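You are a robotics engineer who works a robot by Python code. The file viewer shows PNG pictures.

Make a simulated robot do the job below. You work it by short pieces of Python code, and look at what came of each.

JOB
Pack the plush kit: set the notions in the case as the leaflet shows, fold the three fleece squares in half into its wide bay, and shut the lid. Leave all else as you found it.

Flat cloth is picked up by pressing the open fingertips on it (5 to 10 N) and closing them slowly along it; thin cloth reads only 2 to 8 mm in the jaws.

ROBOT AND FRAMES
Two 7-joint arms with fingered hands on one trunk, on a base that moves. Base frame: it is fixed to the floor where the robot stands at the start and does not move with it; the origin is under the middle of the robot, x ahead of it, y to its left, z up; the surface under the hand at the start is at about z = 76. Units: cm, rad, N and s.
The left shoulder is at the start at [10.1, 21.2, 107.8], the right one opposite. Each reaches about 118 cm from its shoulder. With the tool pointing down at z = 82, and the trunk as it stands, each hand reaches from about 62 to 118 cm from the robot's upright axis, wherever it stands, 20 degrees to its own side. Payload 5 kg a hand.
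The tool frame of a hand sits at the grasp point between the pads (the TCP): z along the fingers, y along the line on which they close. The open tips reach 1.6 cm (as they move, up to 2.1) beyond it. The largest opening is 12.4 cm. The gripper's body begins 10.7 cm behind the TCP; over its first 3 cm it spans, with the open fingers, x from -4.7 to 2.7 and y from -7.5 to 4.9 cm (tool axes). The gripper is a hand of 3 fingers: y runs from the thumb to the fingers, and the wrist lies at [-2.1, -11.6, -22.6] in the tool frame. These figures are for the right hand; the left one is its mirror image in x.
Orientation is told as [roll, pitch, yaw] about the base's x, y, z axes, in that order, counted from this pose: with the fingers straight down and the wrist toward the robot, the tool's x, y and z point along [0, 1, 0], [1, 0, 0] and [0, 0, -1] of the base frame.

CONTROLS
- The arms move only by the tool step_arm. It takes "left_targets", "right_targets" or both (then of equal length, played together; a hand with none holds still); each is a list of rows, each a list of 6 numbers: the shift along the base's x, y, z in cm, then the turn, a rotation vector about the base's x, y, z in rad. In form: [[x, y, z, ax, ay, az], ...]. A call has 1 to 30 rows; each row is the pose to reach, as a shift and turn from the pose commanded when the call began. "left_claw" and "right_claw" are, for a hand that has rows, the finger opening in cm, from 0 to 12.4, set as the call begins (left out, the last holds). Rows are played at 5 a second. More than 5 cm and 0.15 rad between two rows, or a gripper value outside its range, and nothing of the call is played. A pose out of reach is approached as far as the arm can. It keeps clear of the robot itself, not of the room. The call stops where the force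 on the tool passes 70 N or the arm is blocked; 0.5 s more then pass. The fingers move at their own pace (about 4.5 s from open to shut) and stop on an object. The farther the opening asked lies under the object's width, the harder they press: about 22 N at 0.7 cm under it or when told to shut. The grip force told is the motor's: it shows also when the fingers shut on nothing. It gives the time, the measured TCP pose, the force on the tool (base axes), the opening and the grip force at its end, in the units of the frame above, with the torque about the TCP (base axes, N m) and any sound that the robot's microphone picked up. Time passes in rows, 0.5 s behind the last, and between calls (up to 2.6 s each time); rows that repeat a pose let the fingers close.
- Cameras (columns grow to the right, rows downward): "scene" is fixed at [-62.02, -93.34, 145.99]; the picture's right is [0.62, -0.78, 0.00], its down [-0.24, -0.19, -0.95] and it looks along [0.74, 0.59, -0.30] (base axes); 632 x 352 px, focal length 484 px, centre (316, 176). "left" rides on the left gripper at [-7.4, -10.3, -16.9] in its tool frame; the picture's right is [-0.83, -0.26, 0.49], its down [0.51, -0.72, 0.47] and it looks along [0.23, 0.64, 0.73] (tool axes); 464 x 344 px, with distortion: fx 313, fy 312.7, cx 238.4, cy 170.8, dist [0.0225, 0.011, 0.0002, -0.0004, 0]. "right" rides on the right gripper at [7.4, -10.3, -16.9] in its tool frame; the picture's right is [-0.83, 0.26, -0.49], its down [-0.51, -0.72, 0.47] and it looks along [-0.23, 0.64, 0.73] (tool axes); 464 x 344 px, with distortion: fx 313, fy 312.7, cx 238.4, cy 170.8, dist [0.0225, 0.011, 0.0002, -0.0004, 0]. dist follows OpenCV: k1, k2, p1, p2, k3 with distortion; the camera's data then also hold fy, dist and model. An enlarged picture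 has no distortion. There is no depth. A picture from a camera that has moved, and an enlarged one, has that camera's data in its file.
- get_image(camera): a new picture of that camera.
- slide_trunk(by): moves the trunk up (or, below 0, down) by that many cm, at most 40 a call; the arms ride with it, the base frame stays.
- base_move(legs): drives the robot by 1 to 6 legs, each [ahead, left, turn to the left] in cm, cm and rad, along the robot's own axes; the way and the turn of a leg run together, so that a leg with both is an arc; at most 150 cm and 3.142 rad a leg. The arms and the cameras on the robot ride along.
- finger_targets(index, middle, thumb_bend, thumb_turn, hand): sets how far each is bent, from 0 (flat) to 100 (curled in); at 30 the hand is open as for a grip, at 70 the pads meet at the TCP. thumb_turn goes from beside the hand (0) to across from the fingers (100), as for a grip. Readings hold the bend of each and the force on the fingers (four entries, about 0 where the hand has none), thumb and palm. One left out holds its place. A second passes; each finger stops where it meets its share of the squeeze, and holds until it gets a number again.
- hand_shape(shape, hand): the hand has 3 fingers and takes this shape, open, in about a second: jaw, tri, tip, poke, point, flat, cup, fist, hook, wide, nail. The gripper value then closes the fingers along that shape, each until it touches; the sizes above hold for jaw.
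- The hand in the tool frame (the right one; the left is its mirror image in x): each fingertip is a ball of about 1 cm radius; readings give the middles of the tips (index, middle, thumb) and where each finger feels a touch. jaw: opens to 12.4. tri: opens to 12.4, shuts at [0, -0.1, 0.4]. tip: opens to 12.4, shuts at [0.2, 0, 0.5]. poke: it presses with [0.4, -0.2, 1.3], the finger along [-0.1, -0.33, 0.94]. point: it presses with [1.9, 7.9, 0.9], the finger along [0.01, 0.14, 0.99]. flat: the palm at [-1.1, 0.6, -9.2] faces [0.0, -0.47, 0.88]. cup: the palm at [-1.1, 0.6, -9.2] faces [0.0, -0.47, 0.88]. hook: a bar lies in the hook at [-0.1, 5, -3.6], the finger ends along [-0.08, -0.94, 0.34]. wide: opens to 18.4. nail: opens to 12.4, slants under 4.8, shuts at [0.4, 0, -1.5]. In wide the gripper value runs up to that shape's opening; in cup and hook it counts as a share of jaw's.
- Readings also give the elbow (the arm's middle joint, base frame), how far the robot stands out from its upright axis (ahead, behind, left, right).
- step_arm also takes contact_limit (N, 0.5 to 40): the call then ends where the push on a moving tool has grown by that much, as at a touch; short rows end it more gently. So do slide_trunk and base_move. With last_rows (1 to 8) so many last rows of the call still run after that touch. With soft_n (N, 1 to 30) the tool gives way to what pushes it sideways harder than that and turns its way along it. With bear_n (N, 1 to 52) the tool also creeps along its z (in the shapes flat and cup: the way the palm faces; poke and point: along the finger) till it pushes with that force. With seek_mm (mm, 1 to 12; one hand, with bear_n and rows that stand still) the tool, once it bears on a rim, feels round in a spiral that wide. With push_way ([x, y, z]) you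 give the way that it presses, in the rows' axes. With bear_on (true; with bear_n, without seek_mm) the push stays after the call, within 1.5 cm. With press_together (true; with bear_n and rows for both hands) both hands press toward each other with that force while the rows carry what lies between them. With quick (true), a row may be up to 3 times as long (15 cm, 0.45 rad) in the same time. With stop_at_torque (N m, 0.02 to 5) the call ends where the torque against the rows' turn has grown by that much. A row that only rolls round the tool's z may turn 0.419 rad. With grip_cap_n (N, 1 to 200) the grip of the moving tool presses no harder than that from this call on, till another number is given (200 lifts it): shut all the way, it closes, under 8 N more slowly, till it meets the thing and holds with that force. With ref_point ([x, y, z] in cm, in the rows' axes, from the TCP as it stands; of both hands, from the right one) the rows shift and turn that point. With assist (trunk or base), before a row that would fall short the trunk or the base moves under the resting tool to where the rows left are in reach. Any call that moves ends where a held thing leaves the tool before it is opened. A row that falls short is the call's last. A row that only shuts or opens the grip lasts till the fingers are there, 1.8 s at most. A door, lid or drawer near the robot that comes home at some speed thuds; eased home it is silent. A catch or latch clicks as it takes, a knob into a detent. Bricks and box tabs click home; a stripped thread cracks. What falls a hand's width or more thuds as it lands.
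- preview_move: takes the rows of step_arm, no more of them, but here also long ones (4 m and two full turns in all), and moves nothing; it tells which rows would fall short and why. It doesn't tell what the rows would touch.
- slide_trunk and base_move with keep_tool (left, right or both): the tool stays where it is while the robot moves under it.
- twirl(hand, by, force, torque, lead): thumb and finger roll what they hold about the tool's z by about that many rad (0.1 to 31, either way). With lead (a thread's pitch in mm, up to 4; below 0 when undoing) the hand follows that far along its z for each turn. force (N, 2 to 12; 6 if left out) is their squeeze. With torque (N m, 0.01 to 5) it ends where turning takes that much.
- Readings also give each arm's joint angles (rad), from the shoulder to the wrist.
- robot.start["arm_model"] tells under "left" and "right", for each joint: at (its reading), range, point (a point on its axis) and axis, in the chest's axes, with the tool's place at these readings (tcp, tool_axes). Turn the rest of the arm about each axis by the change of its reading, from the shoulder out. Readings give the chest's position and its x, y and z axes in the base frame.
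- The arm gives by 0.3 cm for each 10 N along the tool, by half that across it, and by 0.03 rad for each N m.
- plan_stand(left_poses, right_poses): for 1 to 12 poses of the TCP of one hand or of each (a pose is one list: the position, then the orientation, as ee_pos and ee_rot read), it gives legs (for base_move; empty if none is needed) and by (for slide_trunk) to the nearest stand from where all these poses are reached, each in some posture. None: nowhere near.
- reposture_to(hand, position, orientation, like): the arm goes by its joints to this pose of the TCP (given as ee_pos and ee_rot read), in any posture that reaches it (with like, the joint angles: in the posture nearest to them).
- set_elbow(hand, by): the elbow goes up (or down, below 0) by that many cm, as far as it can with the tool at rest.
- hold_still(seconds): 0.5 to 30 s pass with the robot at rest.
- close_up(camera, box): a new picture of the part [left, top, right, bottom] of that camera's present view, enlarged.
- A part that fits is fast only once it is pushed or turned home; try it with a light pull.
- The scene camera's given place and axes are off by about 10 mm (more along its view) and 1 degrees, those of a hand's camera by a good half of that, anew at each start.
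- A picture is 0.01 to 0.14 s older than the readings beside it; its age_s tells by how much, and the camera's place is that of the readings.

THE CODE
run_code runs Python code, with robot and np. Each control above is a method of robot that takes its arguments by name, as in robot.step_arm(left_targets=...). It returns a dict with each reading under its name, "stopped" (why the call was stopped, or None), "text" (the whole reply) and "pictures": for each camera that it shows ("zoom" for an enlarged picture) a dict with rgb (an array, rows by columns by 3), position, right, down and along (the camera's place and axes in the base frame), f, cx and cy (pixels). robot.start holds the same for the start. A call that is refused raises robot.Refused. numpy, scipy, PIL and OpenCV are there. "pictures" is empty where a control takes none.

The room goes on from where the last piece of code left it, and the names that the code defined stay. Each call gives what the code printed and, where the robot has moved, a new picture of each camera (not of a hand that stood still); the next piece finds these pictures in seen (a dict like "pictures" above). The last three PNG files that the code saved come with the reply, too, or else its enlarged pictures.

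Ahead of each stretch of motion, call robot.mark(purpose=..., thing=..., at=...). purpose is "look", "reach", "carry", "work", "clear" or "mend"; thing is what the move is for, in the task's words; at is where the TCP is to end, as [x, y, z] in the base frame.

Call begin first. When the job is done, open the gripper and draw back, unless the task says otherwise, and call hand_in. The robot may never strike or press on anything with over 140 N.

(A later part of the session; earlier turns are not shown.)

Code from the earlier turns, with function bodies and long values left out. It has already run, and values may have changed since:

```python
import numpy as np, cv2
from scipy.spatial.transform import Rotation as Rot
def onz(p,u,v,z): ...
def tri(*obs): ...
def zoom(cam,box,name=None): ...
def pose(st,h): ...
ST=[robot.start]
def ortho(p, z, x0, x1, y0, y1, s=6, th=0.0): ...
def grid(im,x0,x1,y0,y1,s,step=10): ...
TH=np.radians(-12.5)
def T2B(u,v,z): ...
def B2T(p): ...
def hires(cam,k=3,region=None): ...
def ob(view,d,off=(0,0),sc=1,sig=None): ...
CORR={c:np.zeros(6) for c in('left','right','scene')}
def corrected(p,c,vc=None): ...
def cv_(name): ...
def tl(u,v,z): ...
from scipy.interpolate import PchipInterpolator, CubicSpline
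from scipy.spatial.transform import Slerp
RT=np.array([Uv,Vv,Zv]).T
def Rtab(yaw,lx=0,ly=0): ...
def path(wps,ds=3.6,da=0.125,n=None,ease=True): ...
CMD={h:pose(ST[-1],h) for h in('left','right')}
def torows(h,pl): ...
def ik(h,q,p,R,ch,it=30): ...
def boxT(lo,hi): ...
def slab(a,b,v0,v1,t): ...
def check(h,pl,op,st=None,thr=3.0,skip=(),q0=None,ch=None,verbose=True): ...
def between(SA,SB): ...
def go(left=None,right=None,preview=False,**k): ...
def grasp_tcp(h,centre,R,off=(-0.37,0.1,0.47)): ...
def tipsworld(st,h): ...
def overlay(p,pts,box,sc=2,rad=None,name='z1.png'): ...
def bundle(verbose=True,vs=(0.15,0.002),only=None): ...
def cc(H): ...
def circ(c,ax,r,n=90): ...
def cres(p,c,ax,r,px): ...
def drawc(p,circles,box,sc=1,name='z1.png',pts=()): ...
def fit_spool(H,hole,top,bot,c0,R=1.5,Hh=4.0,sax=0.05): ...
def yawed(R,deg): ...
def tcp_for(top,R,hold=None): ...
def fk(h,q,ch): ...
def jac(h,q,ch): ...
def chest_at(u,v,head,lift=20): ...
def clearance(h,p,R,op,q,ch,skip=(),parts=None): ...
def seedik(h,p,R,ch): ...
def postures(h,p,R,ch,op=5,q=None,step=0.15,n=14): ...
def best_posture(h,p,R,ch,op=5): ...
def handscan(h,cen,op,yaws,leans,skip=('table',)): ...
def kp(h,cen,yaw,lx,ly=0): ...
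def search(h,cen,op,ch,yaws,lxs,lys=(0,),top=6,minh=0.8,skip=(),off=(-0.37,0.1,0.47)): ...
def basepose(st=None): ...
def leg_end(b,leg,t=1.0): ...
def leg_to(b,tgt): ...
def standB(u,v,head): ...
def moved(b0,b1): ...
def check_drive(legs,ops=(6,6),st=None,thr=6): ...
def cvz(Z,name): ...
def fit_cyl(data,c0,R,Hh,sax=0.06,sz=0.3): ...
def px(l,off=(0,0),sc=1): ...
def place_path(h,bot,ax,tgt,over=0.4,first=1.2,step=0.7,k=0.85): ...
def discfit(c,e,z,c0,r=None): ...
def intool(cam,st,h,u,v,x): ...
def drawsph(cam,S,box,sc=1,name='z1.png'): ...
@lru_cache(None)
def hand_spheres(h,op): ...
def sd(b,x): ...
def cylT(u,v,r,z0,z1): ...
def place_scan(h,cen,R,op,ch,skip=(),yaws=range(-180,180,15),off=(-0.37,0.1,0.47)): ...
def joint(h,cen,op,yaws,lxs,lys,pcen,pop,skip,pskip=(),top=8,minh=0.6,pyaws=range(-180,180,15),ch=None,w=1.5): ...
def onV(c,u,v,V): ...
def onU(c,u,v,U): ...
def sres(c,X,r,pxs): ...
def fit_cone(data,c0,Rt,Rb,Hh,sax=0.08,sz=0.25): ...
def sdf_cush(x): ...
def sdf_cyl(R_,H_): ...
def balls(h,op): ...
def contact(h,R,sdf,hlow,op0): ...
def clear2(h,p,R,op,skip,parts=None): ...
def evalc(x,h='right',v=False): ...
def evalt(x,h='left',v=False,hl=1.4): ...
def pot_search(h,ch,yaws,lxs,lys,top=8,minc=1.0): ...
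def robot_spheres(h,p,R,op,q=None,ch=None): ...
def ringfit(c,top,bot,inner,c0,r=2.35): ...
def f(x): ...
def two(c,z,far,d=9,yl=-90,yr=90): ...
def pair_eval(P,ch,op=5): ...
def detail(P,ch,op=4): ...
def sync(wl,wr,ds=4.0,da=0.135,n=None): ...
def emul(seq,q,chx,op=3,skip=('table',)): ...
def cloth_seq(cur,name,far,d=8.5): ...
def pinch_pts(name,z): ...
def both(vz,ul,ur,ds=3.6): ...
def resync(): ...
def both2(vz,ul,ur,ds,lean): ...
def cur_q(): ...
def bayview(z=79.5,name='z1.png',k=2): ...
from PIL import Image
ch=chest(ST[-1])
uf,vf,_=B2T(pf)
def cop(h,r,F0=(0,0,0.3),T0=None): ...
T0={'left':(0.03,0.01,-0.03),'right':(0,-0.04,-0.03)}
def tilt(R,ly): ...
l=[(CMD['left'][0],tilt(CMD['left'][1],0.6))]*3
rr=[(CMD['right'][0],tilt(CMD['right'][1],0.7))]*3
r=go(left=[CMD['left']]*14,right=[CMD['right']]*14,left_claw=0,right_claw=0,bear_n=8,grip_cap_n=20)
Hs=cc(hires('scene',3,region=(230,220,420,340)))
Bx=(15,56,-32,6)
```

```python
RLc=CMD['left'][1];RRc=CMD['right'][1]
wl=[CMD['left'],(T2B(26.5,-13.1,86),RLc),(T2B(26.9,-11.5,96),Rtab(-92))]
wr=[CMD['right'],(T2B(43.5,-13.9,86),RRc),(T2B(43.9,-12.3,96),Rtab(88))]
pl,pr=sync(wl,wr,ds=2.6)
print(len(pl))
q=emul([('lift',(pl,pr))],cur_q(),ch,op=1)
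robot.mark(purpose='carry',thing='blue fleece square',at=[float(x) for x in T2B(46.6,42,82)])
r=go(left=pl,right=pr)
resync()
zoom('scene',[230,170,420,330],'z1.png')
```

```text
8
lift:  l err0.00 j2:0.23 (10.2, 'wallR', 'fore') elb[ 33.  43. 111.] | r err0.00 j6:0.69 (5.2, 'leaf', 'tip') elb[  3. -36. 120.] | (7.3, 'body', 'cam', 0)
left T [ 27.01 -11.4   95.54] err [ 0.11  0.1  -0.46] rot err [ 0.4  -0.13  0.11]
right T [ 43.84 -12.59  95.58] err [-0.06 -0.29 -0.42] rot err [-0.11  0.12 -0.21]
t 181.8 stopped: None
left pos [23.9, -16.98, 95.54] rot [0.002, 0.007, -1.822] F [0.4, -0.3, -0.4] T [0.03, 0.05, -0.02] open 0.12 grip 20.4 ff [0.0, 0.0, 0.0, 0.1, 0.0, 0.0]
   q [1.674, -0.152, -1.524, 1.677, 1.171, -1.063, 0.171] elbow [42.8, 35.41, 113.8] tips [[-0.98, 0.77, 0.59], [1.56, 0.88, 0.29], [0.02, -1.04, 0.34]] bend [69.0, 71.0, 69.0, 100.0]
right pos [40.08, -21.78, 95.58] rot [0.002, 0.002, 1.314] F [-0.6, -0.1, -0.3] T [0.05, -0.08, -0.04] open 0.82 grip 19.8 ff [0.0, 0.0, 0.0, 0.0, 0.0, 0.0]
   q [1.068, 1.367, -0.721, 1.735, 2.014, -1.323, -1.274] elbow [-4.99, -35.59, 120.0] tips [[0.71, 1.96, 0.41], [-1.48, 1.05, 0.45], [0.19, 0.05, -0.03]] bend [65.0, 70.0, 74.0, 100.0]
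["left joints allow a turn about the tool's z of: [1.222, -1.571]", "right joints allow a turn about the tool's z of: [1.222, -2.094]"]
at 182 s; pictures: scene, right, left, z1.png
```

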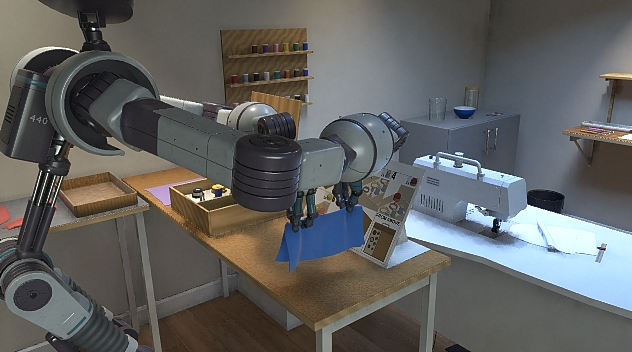

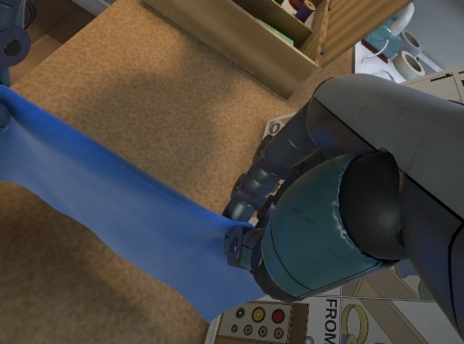

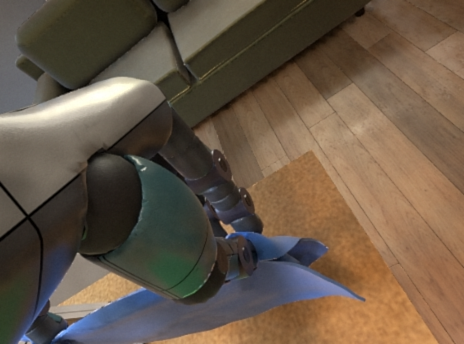

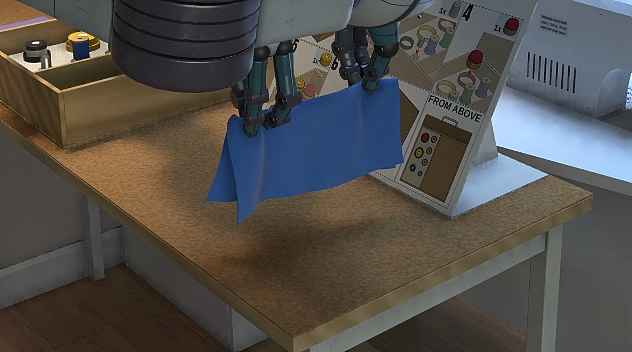

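```python
Z=corrected(zoom('scene',[265,185,385,285]),CORR['scene'])
Image.fromarray(Z['rgb']).resize((Z['rgb'].shape[1]*2,Z['rgb'].shape[0]*2),Image.LANCZOS).save('z1.png');print(Z['rgb'].shape)
HL=cc(hires('left',2));HR=cc(hires('right',2))
Image.fromarray(np.hstack([HL['rgb'],HR['rgb']])).save('z2.png')
```

```text
(352, 632, 3)
at 183 s; pictures: z1.png, z2.png
```

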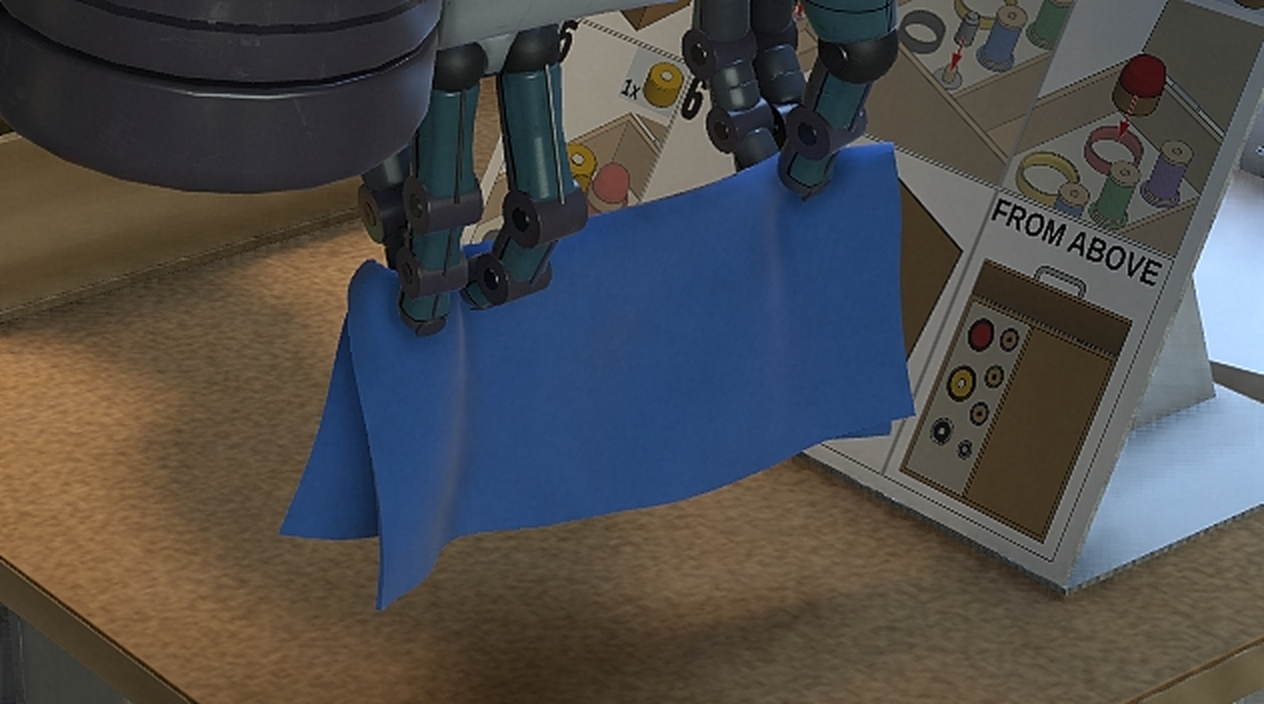

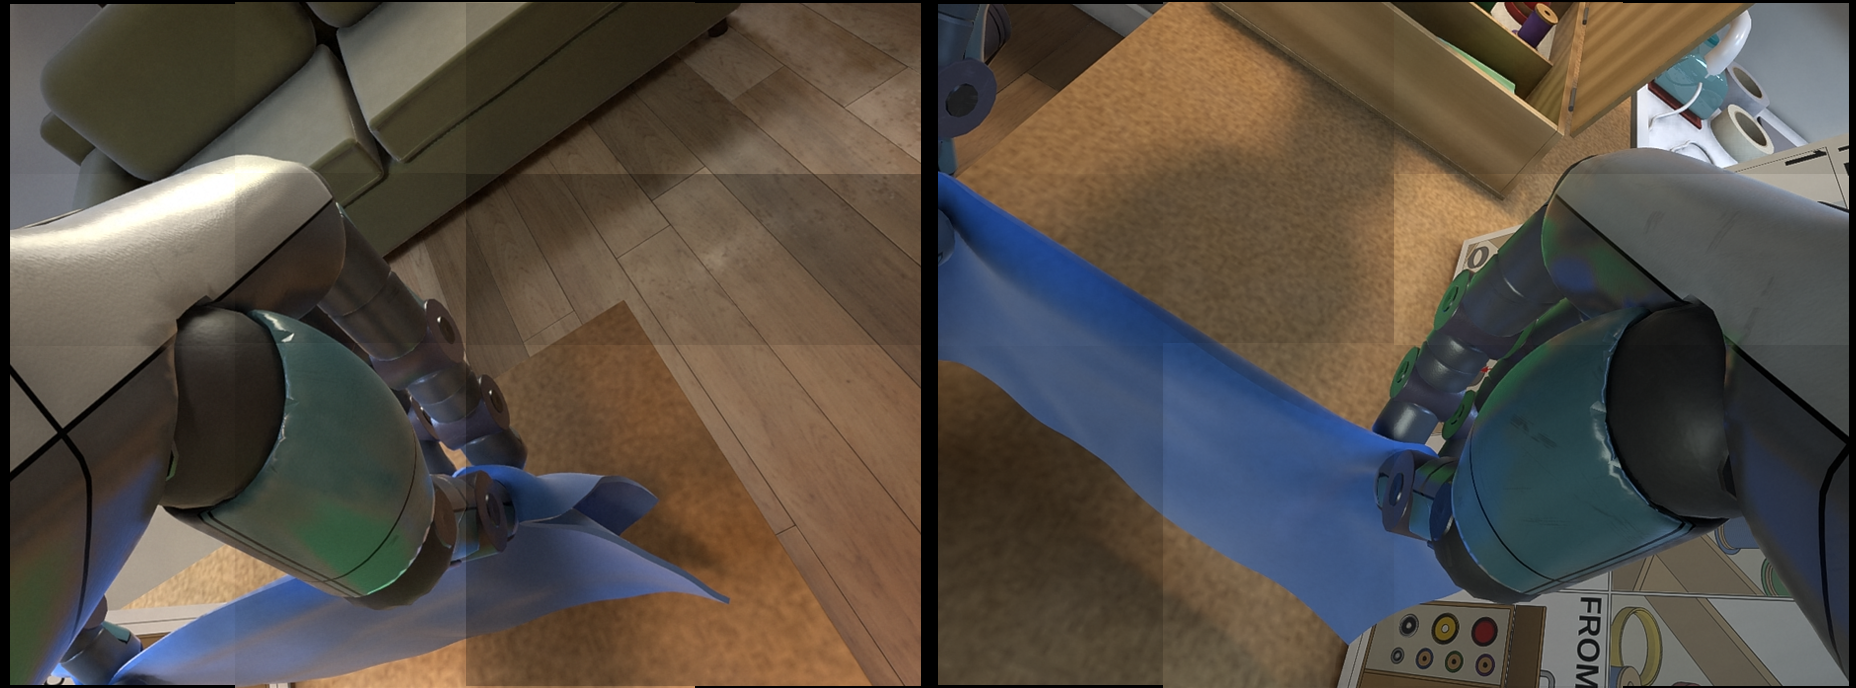

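```python
def t2(a,b):
    X,res=tri(a,b);return B2T(X),res.round(2)
print('near +V corner',t2((Z,280/2,534/2),(HL,729,602)))
print('near -V corner',t2((Z,379/2,610/2),(HL,657,497)))
print('far -V corner',t2((Z,915/2,415/2),(HR,1350-928,644)))
for nm,(u,v),V in (('far top',(892,143),-12.3),('far other',(890,433),-11.5),('mid low',(650,503),-12.5),('near top',(365,262),-11.4)):
    print(nm,onV(Z,u/2,v/2,V))
```

```text
near +V corner (array([22.49, -7.14, 84.87]), array([0.03, 0.03]))
near -V corner (array([ 23.07, -12.64,  83.76]), array([0.04, 0.04]))
far -V corner (array([ 47.91, -14.93,  84.52]), array([0.15, 0.15]))
far top [ 49.22 -12.3   95.22]
far other [ 50.06 -11.5   81.79]
mid low [ 36.13 -12.5   83.63]
near top [ 23.89 -11.4   96.94]
at 183 s; pictures: none, as the robot has not moved
```

```python
wl=[CMD['left'],(T2B(28.2,3,100),Rtab(-87)),(T2B(29.9,22,101.8),Rtab(-76)),(T2B(30.4,32,101.8),Rtab(-71)),(T2B(30.5,36.5,100.5),Rtab(-70))]
wr=[CMD['right'],(T2B(45.0,2.6,100),Rtab(90)),(T2B(46.7,22.3,101.8),Rtab(94,0,-4)),(T2B(47.2,32.7,101.8),Rtab(96,0,-6)),(T2B(47.3,37.3,100.5),Rtab(97,0,-7))]
pl,pr=sync(wl,wr,ds=3.6)
print(len(pl),[round(float(np.linalg.norm(a[0]-b[0])),2) for a,b in zip(pl,pr)])
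q=emul([('carry',(pl,pr))],cur_q(),ch,op=1)
go(left=pl,right=pr,preview=True)
```

```text
16 [16.86, 16.84, 16.82, 16.81, 16.8, 16.79, 16.79, 16.79, 16.79, 16.79, 16.8, 16.8, 16.8, 16.81, 16.82, 16.82]
carry:  l err0.00 j4:0.11 (12.3, 'wallR', 'tip') elb[ 17.  91. 119.] | r err0.00 j4:0.58 (6.1, 'lid', 'wrist') elb[ 28. -12. 107.] | (7.5, 'body', 'cam', 4)
['every row is in reach']
at 183 s; pictures: scene
```

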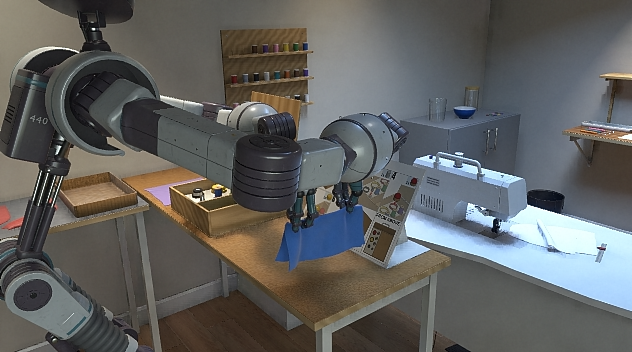

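```python
r=go(left=pl,right=pr)
HL=cc(hires('left',2));HR=cc(hires('right',2))
Image.fromarray(np.hstack([HL['rgb'],HR['rgb']])).save('z2.png')
Z=corrected(zoom('scene',[170,130,330,250]),CORR['scene'])
Image.fromarray(Z['rgb']).resize((Z['rgb'].shape[1]*2,Z['rgb'].shape[0]*2),Image.LANCZOS).save('z1.png')
```

```text
left T [ 30.46  36.47 100.57] err [-0.04 -0.03  0.07] rot err [-0.08  0.22  0.11]
right T [ 47.31  37.31 100.49] err [ 0.01  0.01 -0.01] rot err [-0.18 -0.02  0.3 ]
t 186.3 stopped: None
left pos [37.63, 29.01, 100.57] rot [-0.004, 0.0, -1.438] F [-0.1, -0.3, -0.1] T [0.05, -0.07, 0.02] open 0.1 grip 20.5 ff [0.0, 0.0, 0.0, 0.0, 0.1, 0.1]
   q [1.693, 0.953, -1.381, 2.405, 1.314, -1.025, 0.187] elbow [35.9, 84.91, 119.6] tips [[-0.97, 0.74, 0.6], [1.56, 0.88, 0.29], [0.16, -0.99, 0.38]] bend [70.0, 71.0, 69.0, 100.0]
right pos [54.26, 26.19, 100.49] rot [0.0, -0.119, 1.48] F [-0.9, 0.0, -0.2] T [0.01, -0.09, -0.07] open 0.82 grip 20.0 ff [0.0, 0.0, 0.0, 0.0, 0.0, 0.0]
   q [1.419, 0.576, -0.956, 1.829, 1.593, -1.297, -0.599] elbow [25.41, -17.6, 107.19] tips [[0.71, 1.96, 0.41], [-1.48, 1.05, 0.45], [0.19, 0.05, -0.03]] bend [65.0, 70.0, 74.0, 100.0]
["left joints allow a turn about the tool's z of: [3.491, -0.349]", "right joints allow a turn about the tool's z of: [3.142, -2.618]"]
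at 187 s; pictures: scene, right, left, z2.png, z1.png
```

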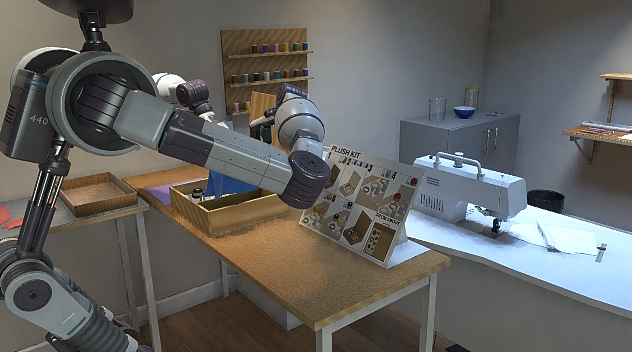

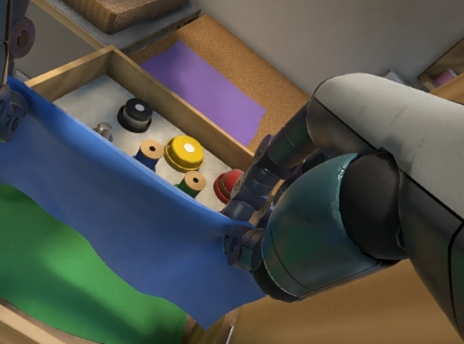

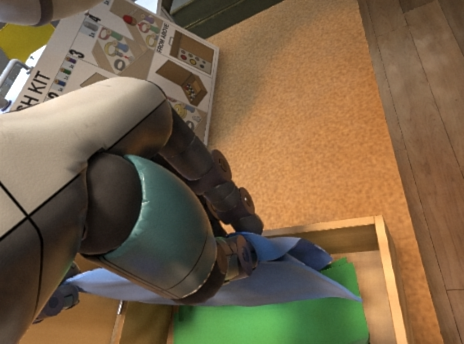

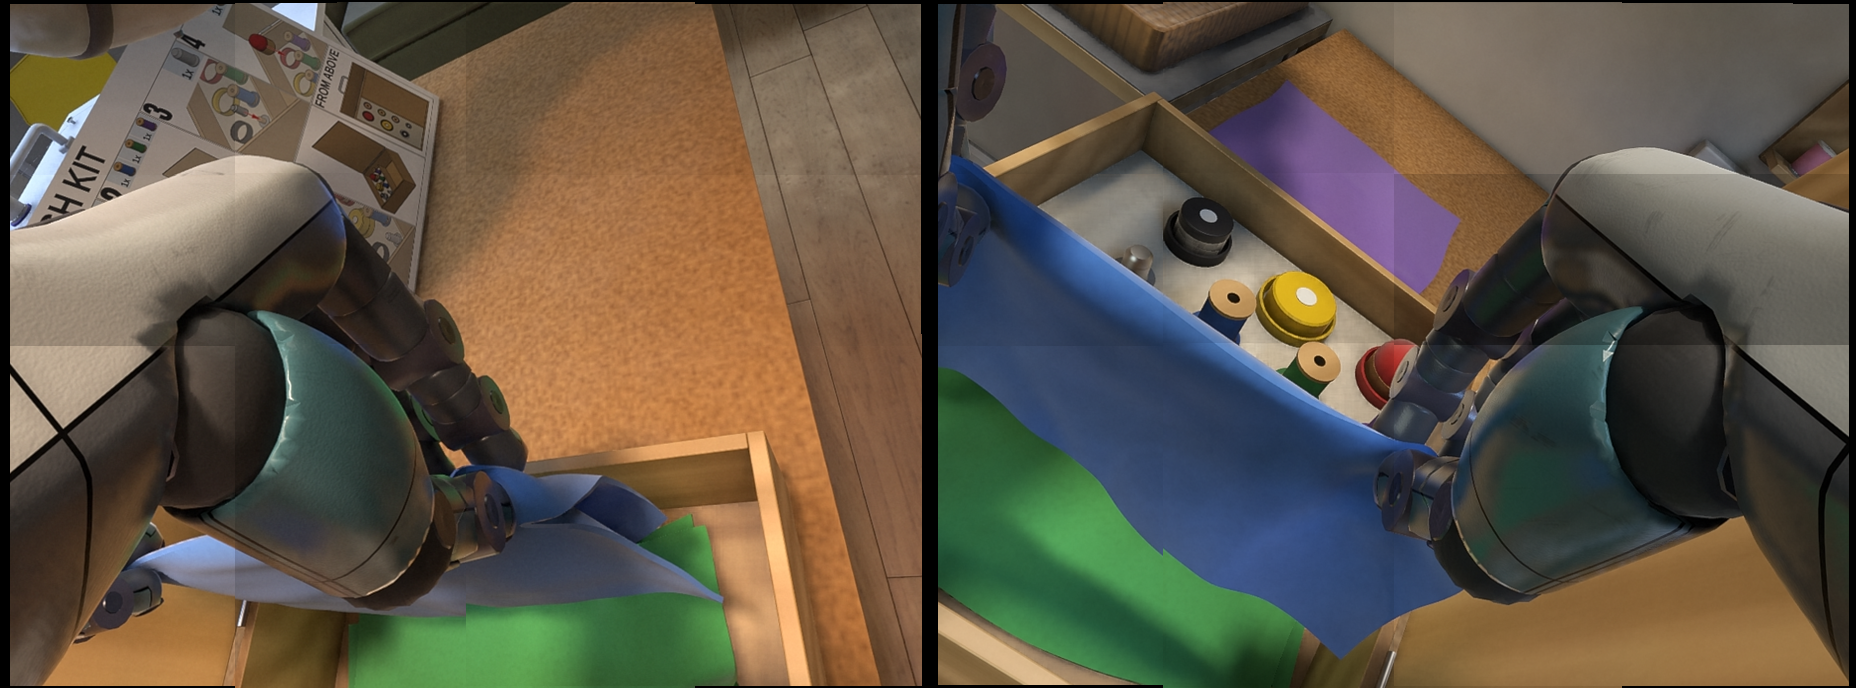

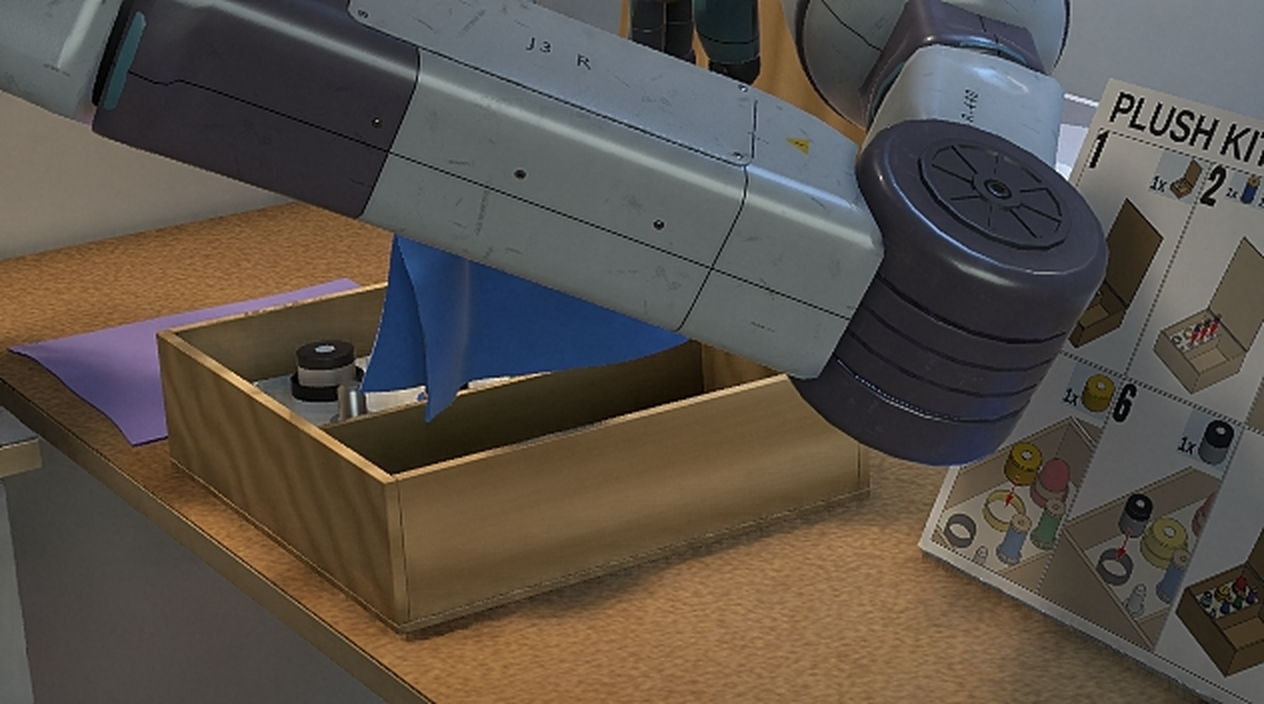

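```python
print('near +V corner',t2((Z,361/2,391/2),(HL,722,601)))
print('near -V corner',t2((Z,428/2,422/2),(HL,664,520)))
for z in (88.5,89.5,90.5): print('far -V corner',z,B2T(onz(HR,1340-928,658,z)))
```

```text
near +V corner (array([24.94, 38.61, 89.8 ]), array([0.03, 0.03]))
near -V corner (array([27.12, 34.8 , 88.45]), array([0.01, 0.01]))
far -V corner 88.5 [51.49 36.68 88.5 ]
far -V corner 89.5 [51.13 36.25 89.5 ]
far -V corner 90.5 [50.77 35.82 90.5 ]
at 187 s; pictures: none, as the robot has not moved
```

```python
def lay(dz=0.0,UL=30.6,UR=47.4):
    L=[(35.6,96.8,-70,-3),(32.6,93.2,-70,-7),(32.1,90.7,-70,-8),(34.9,89.8,-73,-6),(37.6,87.4,-78,-3),(41,84,-84,0),(43.6,81.8,-88,0)]
    Rr=[(36.3,96.8,97,-9),(32.9,93.3,97,-11),(32.1,91.0,97,-12),(34.4,89.9,96,-13),(37.0,87.4,94,-15),(40.3,84.1,92,-18),(42.9,82.0,90,-20)]
    wl=[CMD['left']]+[(T2B(UL,v,z+dz),Rtab(y,0,l)) for v,z,y,l in L]
    wr=[CMD['right']]+[(T2B(UR,v,z+dz),Rtab(y,0,l)) for v,z,y,l in Rr]
    return wl,wr
def pair(wl,wr,ds=1.6,da=0.1):
    "same parameter for both hands"
    PL=np.array([w[0] for w in wl]);PR=np.array([w[0] for w in wr])
    RsL=Rot.from_matrix([w[1] for w in wl]);RsR=Rot.from_matrix([w[1] for w in wr])
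    dsv=np.broadcast_to(ds,(len(wl)-1,))
    seg=[max(np.linalg.norm(PL[i+1]-PL[i])/dsv[i],np.linalg.norm(PR[i+1]-PR[i])/dsv[i],(RsL[i+1]*RsL[i].inv()).magnitude()/da,(RsR[i+1]*RsR[i].inv()).magnitude()/da,1e-3) for i in range(len(wl)-1)]
    s=np.concatenate([[0],np.cumsum(seg)]);n=int(np.ceil(s[-1]))+1
    w=np.ones(n);w[0]=0.6;w[-1]=0.5;t=np.clip(np.cumsum(w)/w.sum()*s[-1],0,s[-1])
    out=[]
    for P,Rs in((PL,RsL),(PR,RsR)):
        f=PchipInterpolator(s,P@RT);sl=Slerp(s,Rs);out.append([(RT@f(x),sl(x).as_matrix()) for x in t])
    return out
wl,wr=lay()
pl,pr=pair(wl,wr,ds=[2.4,2,1.4,1.4,1.6,1.6,1.4])
print(len(pl))
for a,b in zip(pl,pr): print(B2T(a[0]),B2T(b[0]))
check('left',pl,1.0,thr=2.5,skip=('bay','table','floor'));check('right',pr,1.0,thr=2.5,skip=('bay','table','floor'))
q=emul([('lay',(pl,pr))],cur_q(),ch,op=1,skip=('bay','table','floor'))
go(left=pl,right=pr,preview=True)
```

```text
17
[30.55 36.26 99.  ] [47.35 37.04 99.  ]
[30.6  35.63 96.88] [47.4  36.34 96.88]
[30.6  34.45 95.29] [47.4  35.04 95.31]
[30.6  33.04 93.94] [47.4  33.46 94.01]
[30.6  32.42 92.53] [47.4  32.62 92.69]
[30.6  32.13 91.09] [47.4  32.16 91.39]
[30.6  32.45 90.41] [47.4  32.38 90.66]
[30.6  34.01 90.07] [47.4  33.65 90.23]
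[30.6 35.4 89.5] [47.4  34.86 89.56]
[30.6  36.57 88.44] [47.4  35.99 88.46]
[30.6 37.7 87.3] [47.4 37.1 87.3]
[30.6  38.82 86.18] [47.4  38.18 86.2 ]
[30.6  39.92 85.05] [47.4  39.25 85.1 ]
[30.6 41.  84. ] [47.4 40.3 84.1]
[30.6  42.06 83.06] [47.4  41.35 83.2 ]
[30.6  43.09 82.2 ] [47.4  42.39 82.38]
[30.6 43.6 81.8] [47.4 42.9 82. ]
left 17 rows ikerr 0.000 {'wallR': (1.8, 'tip', 7), 'div': (0.8, 'thumb', 16)} q [ 1.51  1.04 -1.6   2.17  1.46 -0.78 -0.57] elbowT [ 11.5   92.8  115.26]
right 17 rows ikerr 0.000 {'wallR': (1.5, 'tip', 7), 'div': (1.8, 'fing', 16)} q [ 1.1   0.52 -0.96  1.69  1.51 -0.93 -0.83] elbowT [21.13 -9.55 95.85]
lay:  l err0.00 j4:0.11 (0.8, 'div', 'thumb') elb[ 12.  93. 115.] | r err0.00 j4:0.69 (1.5, 'wallR', 'tip') elb[ 21. -10.  96.] | (9.0, 'body', 'body', 0)
['every row is in reach']
at 187 s; pictures: scene
```

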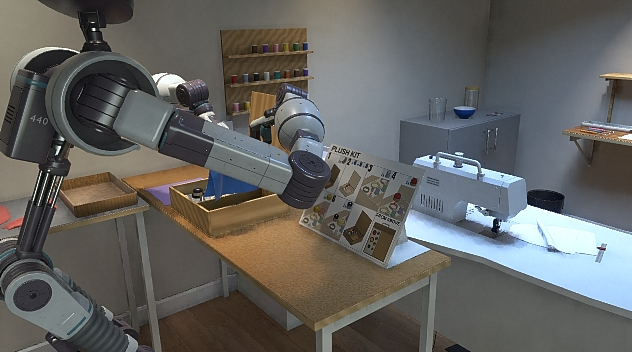

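```python
wl[-1]=(wl[-1][0],Rtab(-88,0,4));wl[-2]=(wl[-2][0],Rtab(-84,0,1.5))
pl,pr=pair(wl,wr,ds=[2.4,2,1.4,1.4,1.6,1.6,1.4])
check('left',pl,1.8,thr=2.5,skip=('bay','table','floor'))
robot.mark(purpose='work',thing='blue fleece square: lay it folded in the wide bay',at=[float(x) for x in pr[-1][0]])
r=go(left=pl[:12],right=pr[:12])
HL=cc(hires('left',2));HR=cc(hires('right',2))
Image.fromarray(np.hstack([HL['rgb'],HR['rgb']])).save('z2.png')
bayview(80)
```

```text
left 17 rows ikerr 0.000 {'wallR': (1.7, 'tip', 7), 'div': (0.6, 'tip', 16)} q [ 1.54  1.01 -1.61  2.18  1.39 -0.84 -0.48] elbowT [ 12.81  92.06 115.3 ]
left T [30.58 38.78 86.2 ] err [-0.02 -0.05  0.02] rot err [0.08 0.07 0.03]
right T [47.42 38.23 86.24] err [0.02 0.05 0.04] rot err [0.04 0.01 0.22]
t 190.2 stopped: None
left pos [38.25, 31.24, 86.2] rot [0.0, -0.023, -1.616] F [0.2, -0.3, 0.0] T [0.04, -0.03, 0.01] open 0.1 grip 19.5 ff [0.0, 0.0, 0.0, 0.0, 0.0, 0.0]
   q [1.511, 0.984, -1.532, 2.258, 1.274, -0.806, -0.213] elbow [32.9, 86.39, 114.62] tips [[-0.97, 0.74, 0.6], [1.56, 0.88, 0.29], [0.03, -0.99, 0.3]] bend [70.0, 71.0, 69.0, 100.0]
right pos [54.57, 27.06, 86.24] rot [0.0, -0.281, 1.414] F [-0.9, -0.1, -0.2] T [0.05, -0.08, -0.07] open 0.82 grip 19.6 ff [0.1, 0.1, 0.1, 0.0, 0.0, 0.0]
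   q [1.162, 0.585, -0.944, 1.742, 1.567, -1.051, -0.82] elbow [18.9, -16.91, 99.02] tips [[0.85, 1.87, 0.39], [-1.48, 1.05, 0.45], [0.19, 0.05, -0.03]] bend [65.0, 70.0, 74.0, 100.0]
["left joints allow a turn about the tool's z of: [3.491, -1.745]", "right joints allow a turn about the tool's z of: [2.269, -2.618]"]
at 190 s; pictures: scene, right, left, z2.png, z1.png
```

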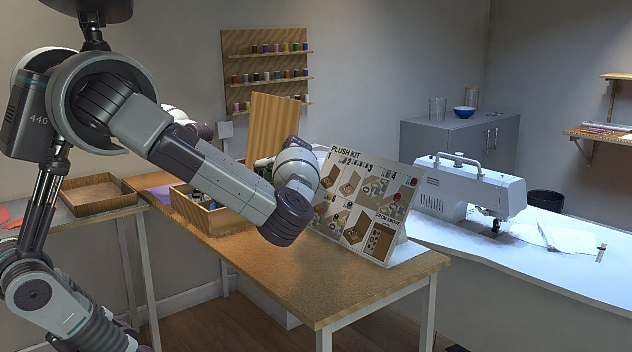

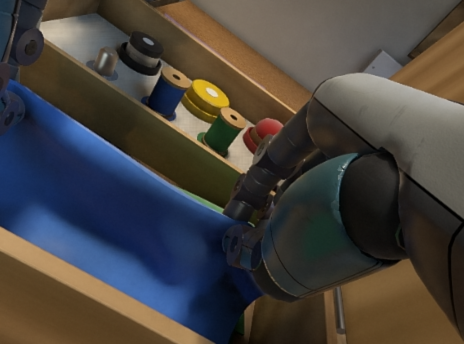

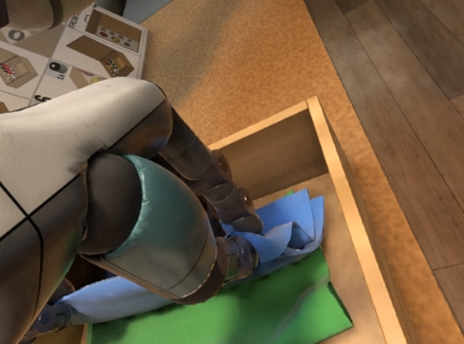

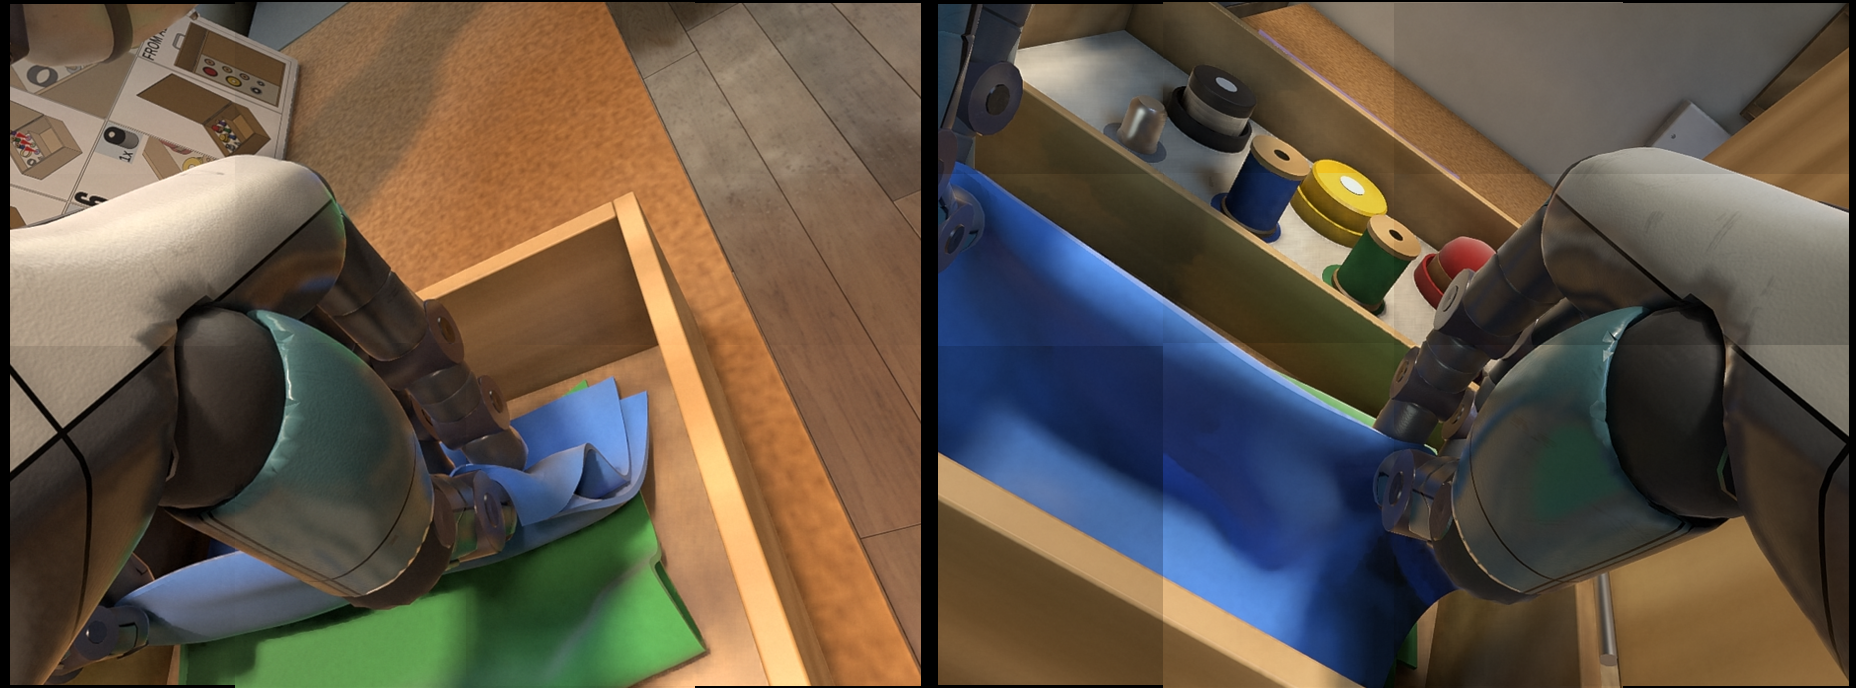

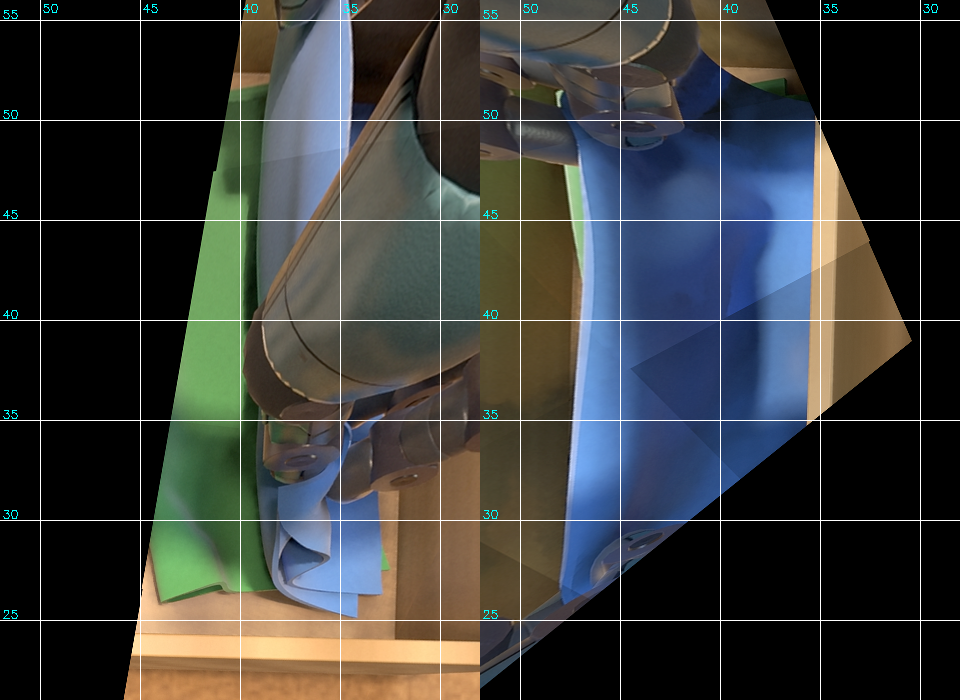

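```python
r=go(left=pl[12:],right=pr[12:])
HL=cc(hires('left',2));HR=cc(hires('right',2))
Image.fromarray(np.hstack([HL['rgb'],HR['rgb']])).save('z2.png')
bayview(80)
```

```text
left T [30.59 43.57 81.79] err [-0.01 -0.03 -0.01] rot err [-0.1 -0.   0. ]
right T [47.44 42.99 82.01] err [0.04 0.09 0.01] rot err [ 0.11 -0.21  0.34]
t 191.7 stopped: None
left pos [39.3, 35.92, 81.79] rot [0.0, 0.068, -1.754] F [0.5, -0.5, -0.1] T [0.05, 0.04, -0.04] open 0.1 grip 20.0 ff [0.0, 0.0, 0.0, 0.0, 0.0, 0.1]
   q [1.52, 1.007, -1.595, 2.18, 1.388, -0.85, -0.485] elbow [32.3, 87.11, 115.01] tips [[-0.97, 0.74, 0.6], [1.56, 0.88, 0.29], [0.03, -0.99, 0.3]] bend [70.0, 71.0, 69.0, 100.0]
right pos [55.62, 31.7, 82.01] rot [-0.004, -0.351, 1.36] F [-0.6, -0.3, -0.2] T [0.05, -0.04, -0.03] open 0.82 grip 19.7 ff [0.0, 0.1, 0.1, 0.1, 0.0, 0.1]
   q [1.107, 0.515, -0.967, 1.684, 1.52, -0.929, -0.836] elbow [18.72, -13.9, 96.02] tips [[0.85, 1.87, 0.39], [-1.48, 1.05, 0.45], [0.19, 0.05, -0.03]] bend [65.0, 70.0, 74.0, 100.0]
["left joints allow a turn about the tool's z of: [3.316, -1.92]", "right joints allow a turn about the tool's z of: [2.269, -2.618]"]
at 192 s; pictures: scene, right, left, z2.png, z1.png
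```

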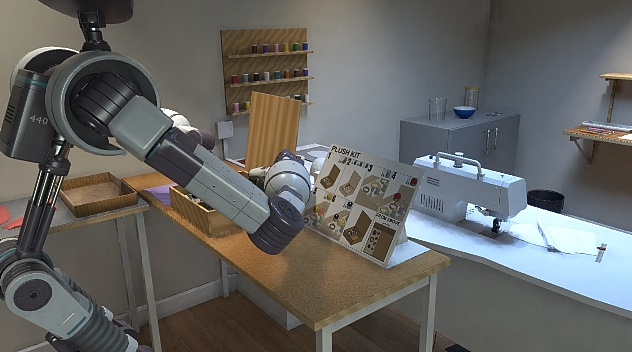

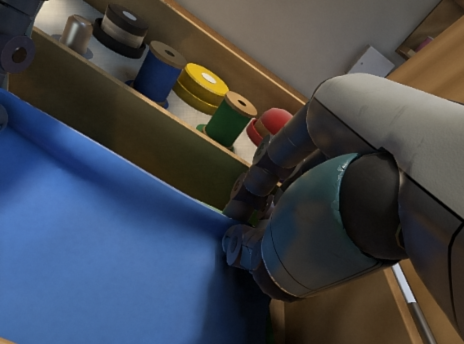

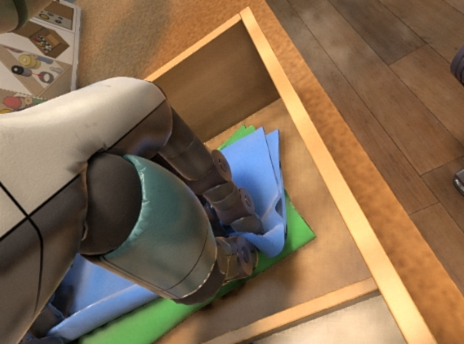

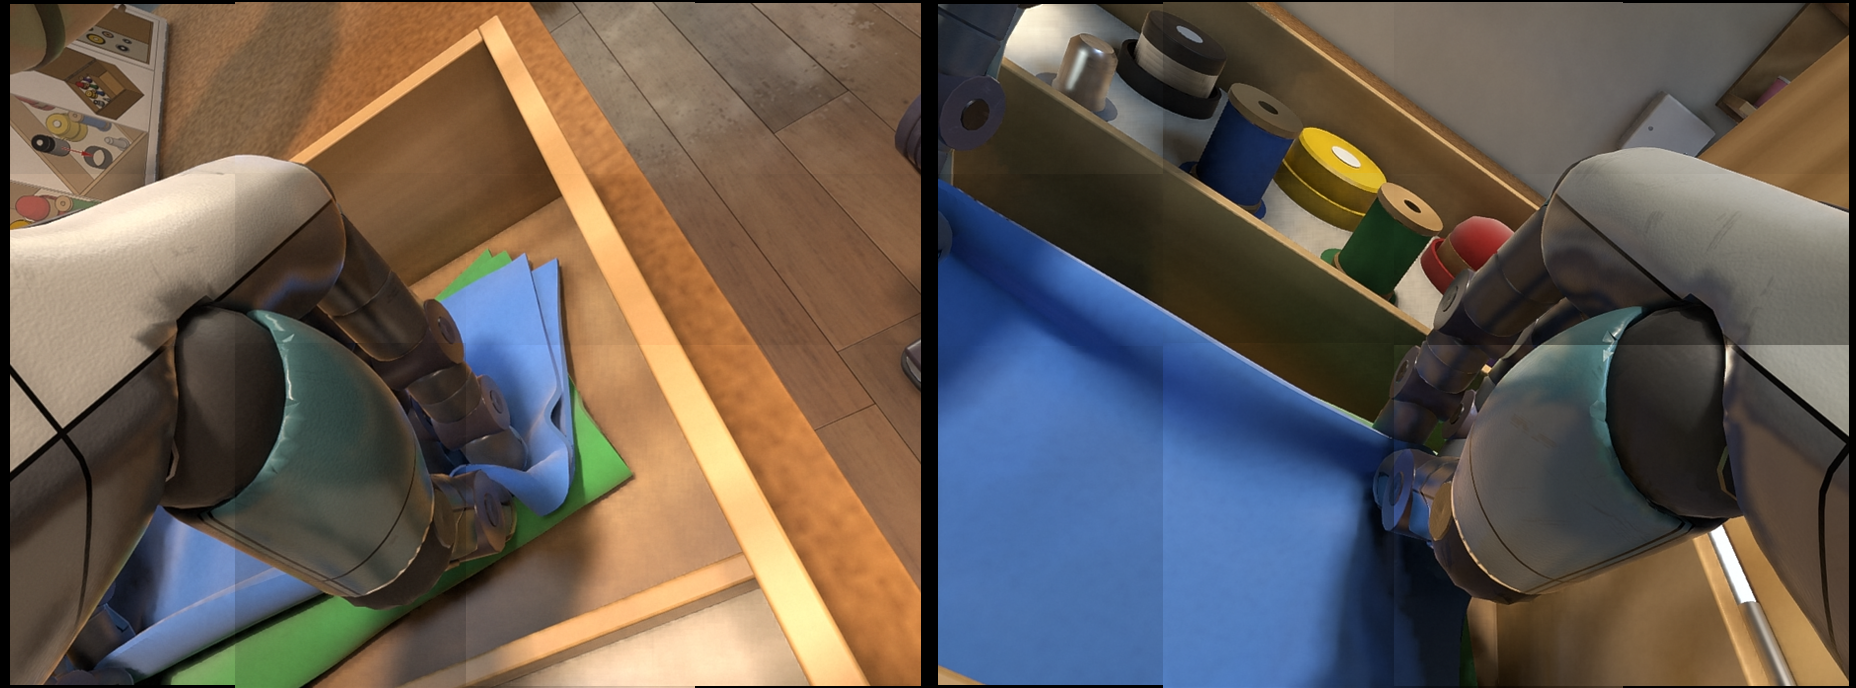

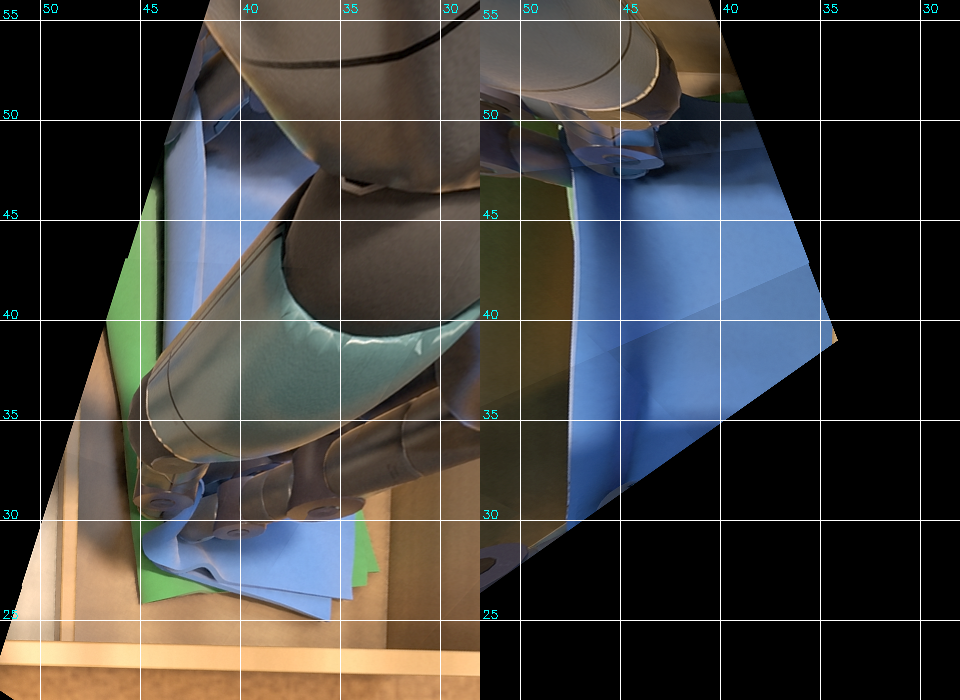

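```python
for h in CMD: print(h,B2T(CMD[h][0]),B2T(pose(ST[-1],h)[0]))
wl=[CMD['left'],(T2B(30.6,43.5,85),Rtab(-88,0,4)),(T2B(30.4,43.0,95),Rtab(-90))]
wr=[CMD['right'],(T2B(47.4,42.9,85.2),Rtab(90,0,-19)),(T2B(47.0,42.0,95),Rtab(90,0,-10))]
pl,pr=pair(wl,wr,ds=[1.2,3.5])
check('left',pl,1.9,thr=2.0,skip=('bay','table','floor'));check('right',pr,1.9,thr=2.0,skip=('bay','table','floor'))
robot.mark(purpose='clear',thing='blue fleece square',at=[float(x) for x in pr[-1][0]])
r=go(left=[CMD['left']],right=[CMD['right']],left_claw=1.8,right_claw=2.0)
r=go(left=pl,right=pr)
HL=cc(hires('left',2));HR=cc(hires('right',2))
Image.fromarray(np.hstack([HL['rgb'],HR['rgb']])).save('z2.png')
bayview(80.2)
```

```text
left [30.6 43.6 81.8] [30.59 43.57 81.79]
right [47.4 42.9 82. ] [47.44 42.99 82.01]
left 7 rows ikerr 0.000 {'div': (0.6, 'tip', 0)} q [ 1.67  1.07 -1.48  2.29  1.63 -0.95 -0.51] elbowT [ 11.95  93.73 120.05]
right 7 rows ikerr 0.000 {'div': (1.5, 'tip', 0)} q [ 1.33  0.53 -0.99  1.84  1.43 -1.14 -0.49] elbowT [ 27.2   -9.95 103.33]
left T [30.58 43.55 81.81] err [-0.02 -0.05  0.01] rot err [-0.1 -0.   0. ]
right T [47.45 42.96 81.98] err [ 0.05  0.06 -0.02] rot err [ 0.11 -0.27  0.32]
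t 192.8 stopped: None
left pos [39.28, 35.9, 81.81] rot [0.0, 0.068, -1.754] F [0.1, -0.4, 0.0] T [0.06, 0.01, -0.02] open 1.74 grip 0.1 ff [0.0, 0.1, 0.0, 0.1, 0.1, 0.0]
   q [1.52, 1.005, -1.595, 2.182, 1.386, -0.85, -0.483] elbow [32.3, 87.11, 115.01] tips [[-0.81, 1.9, 0.56], [1.58, 1.88, 0.52], [0.02, -1.88, 0.38]] bend [64.0, 64.0, 65.0, 100.0]
right pos [55.62, 31.67, 81.98] rot [-0.005, -0.351, 1.36] F [-0.5, -0.2, -0.2] T [0.05, -0.07, -0.06] open 2.0 grip 0.2 ff [0.0, 0.0, 0.0, 0.0, 0.1, 0.0]
   q [1.105, 0.515, -0.967, 1.684, 1.52, -0.927, -0.838] elbow [18.6, -13.9, 96.0] tips [[0.85, 1.89, 0.52], [-1.5, 2.02, 0.48], [-0.03, -2.13, 0.35]] bend [64.0, 63.0, 63.0, 100.0]
["left joints allow a turn about the tool's z of: [3.316, -1.92]", "right joints allow a turn about the tool's z of: [2.269, -2.618]"]
left T [30.38 42.94 95.03] err [-0.02 -0.06  0.03] rot err [-0.11  0.11  0.06]
right T [47.05 41.98 94.92] err [ 0.05 -0.02 -0.08] rot err [-0.09  0.23  0.  ]
t 194.7 stopped: None
left pos [38.95, 35.35, 95.03] rot [-0.002, -0.002, -1.788] F [-0.2, -0.2, -0.7] T [-0.01, 0.0, 0.0] open 1.76 grip 0.1 ff [0.0, 0.0, 0.0, 0.0, 0.0, 0.1]
   q [1.667, 1.07, -1.473, 2.288, 1.634, -0.948, -0.503] elbow [31.9, 88.99, 120.0] tips [[-0.81, 1.9, 0.56], [1.58, 1.88, 0.52], [0.02, -1.88, 0.38]] bend [64.0, 64.0, 65.0, 100.0]
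right pos [55.02, 30.8, 94.92] rot [0.004, -0.173, 1.352] F [-0.3, -0.2, -0.1] T [0.04, -0.04, -0.02] open 2.02 grip 0.0 ff [0.1, 0.1, 0.0, 0.1, 0.0, 0.0]
   q [1.33, 0.534, -0.993, 1.833, 1.438, -1.145, -0.49] elbow [24.51, -15.59, 103.41] tips [[0.85, 1.89, 0.52], [-1.5, 2.02, 0.48], [-0.03, -2.13, 0.35]] bend [64.0, 63.0, 63.0, 100.0]
["left joints allow a turn about the tool's z of: [3.142, -0.873]", "right joints allow a turn about the tool's z of: [1.92, -2.793]"]
at 195 s; pictures: scene, right, left, z2.png, z1.png
```

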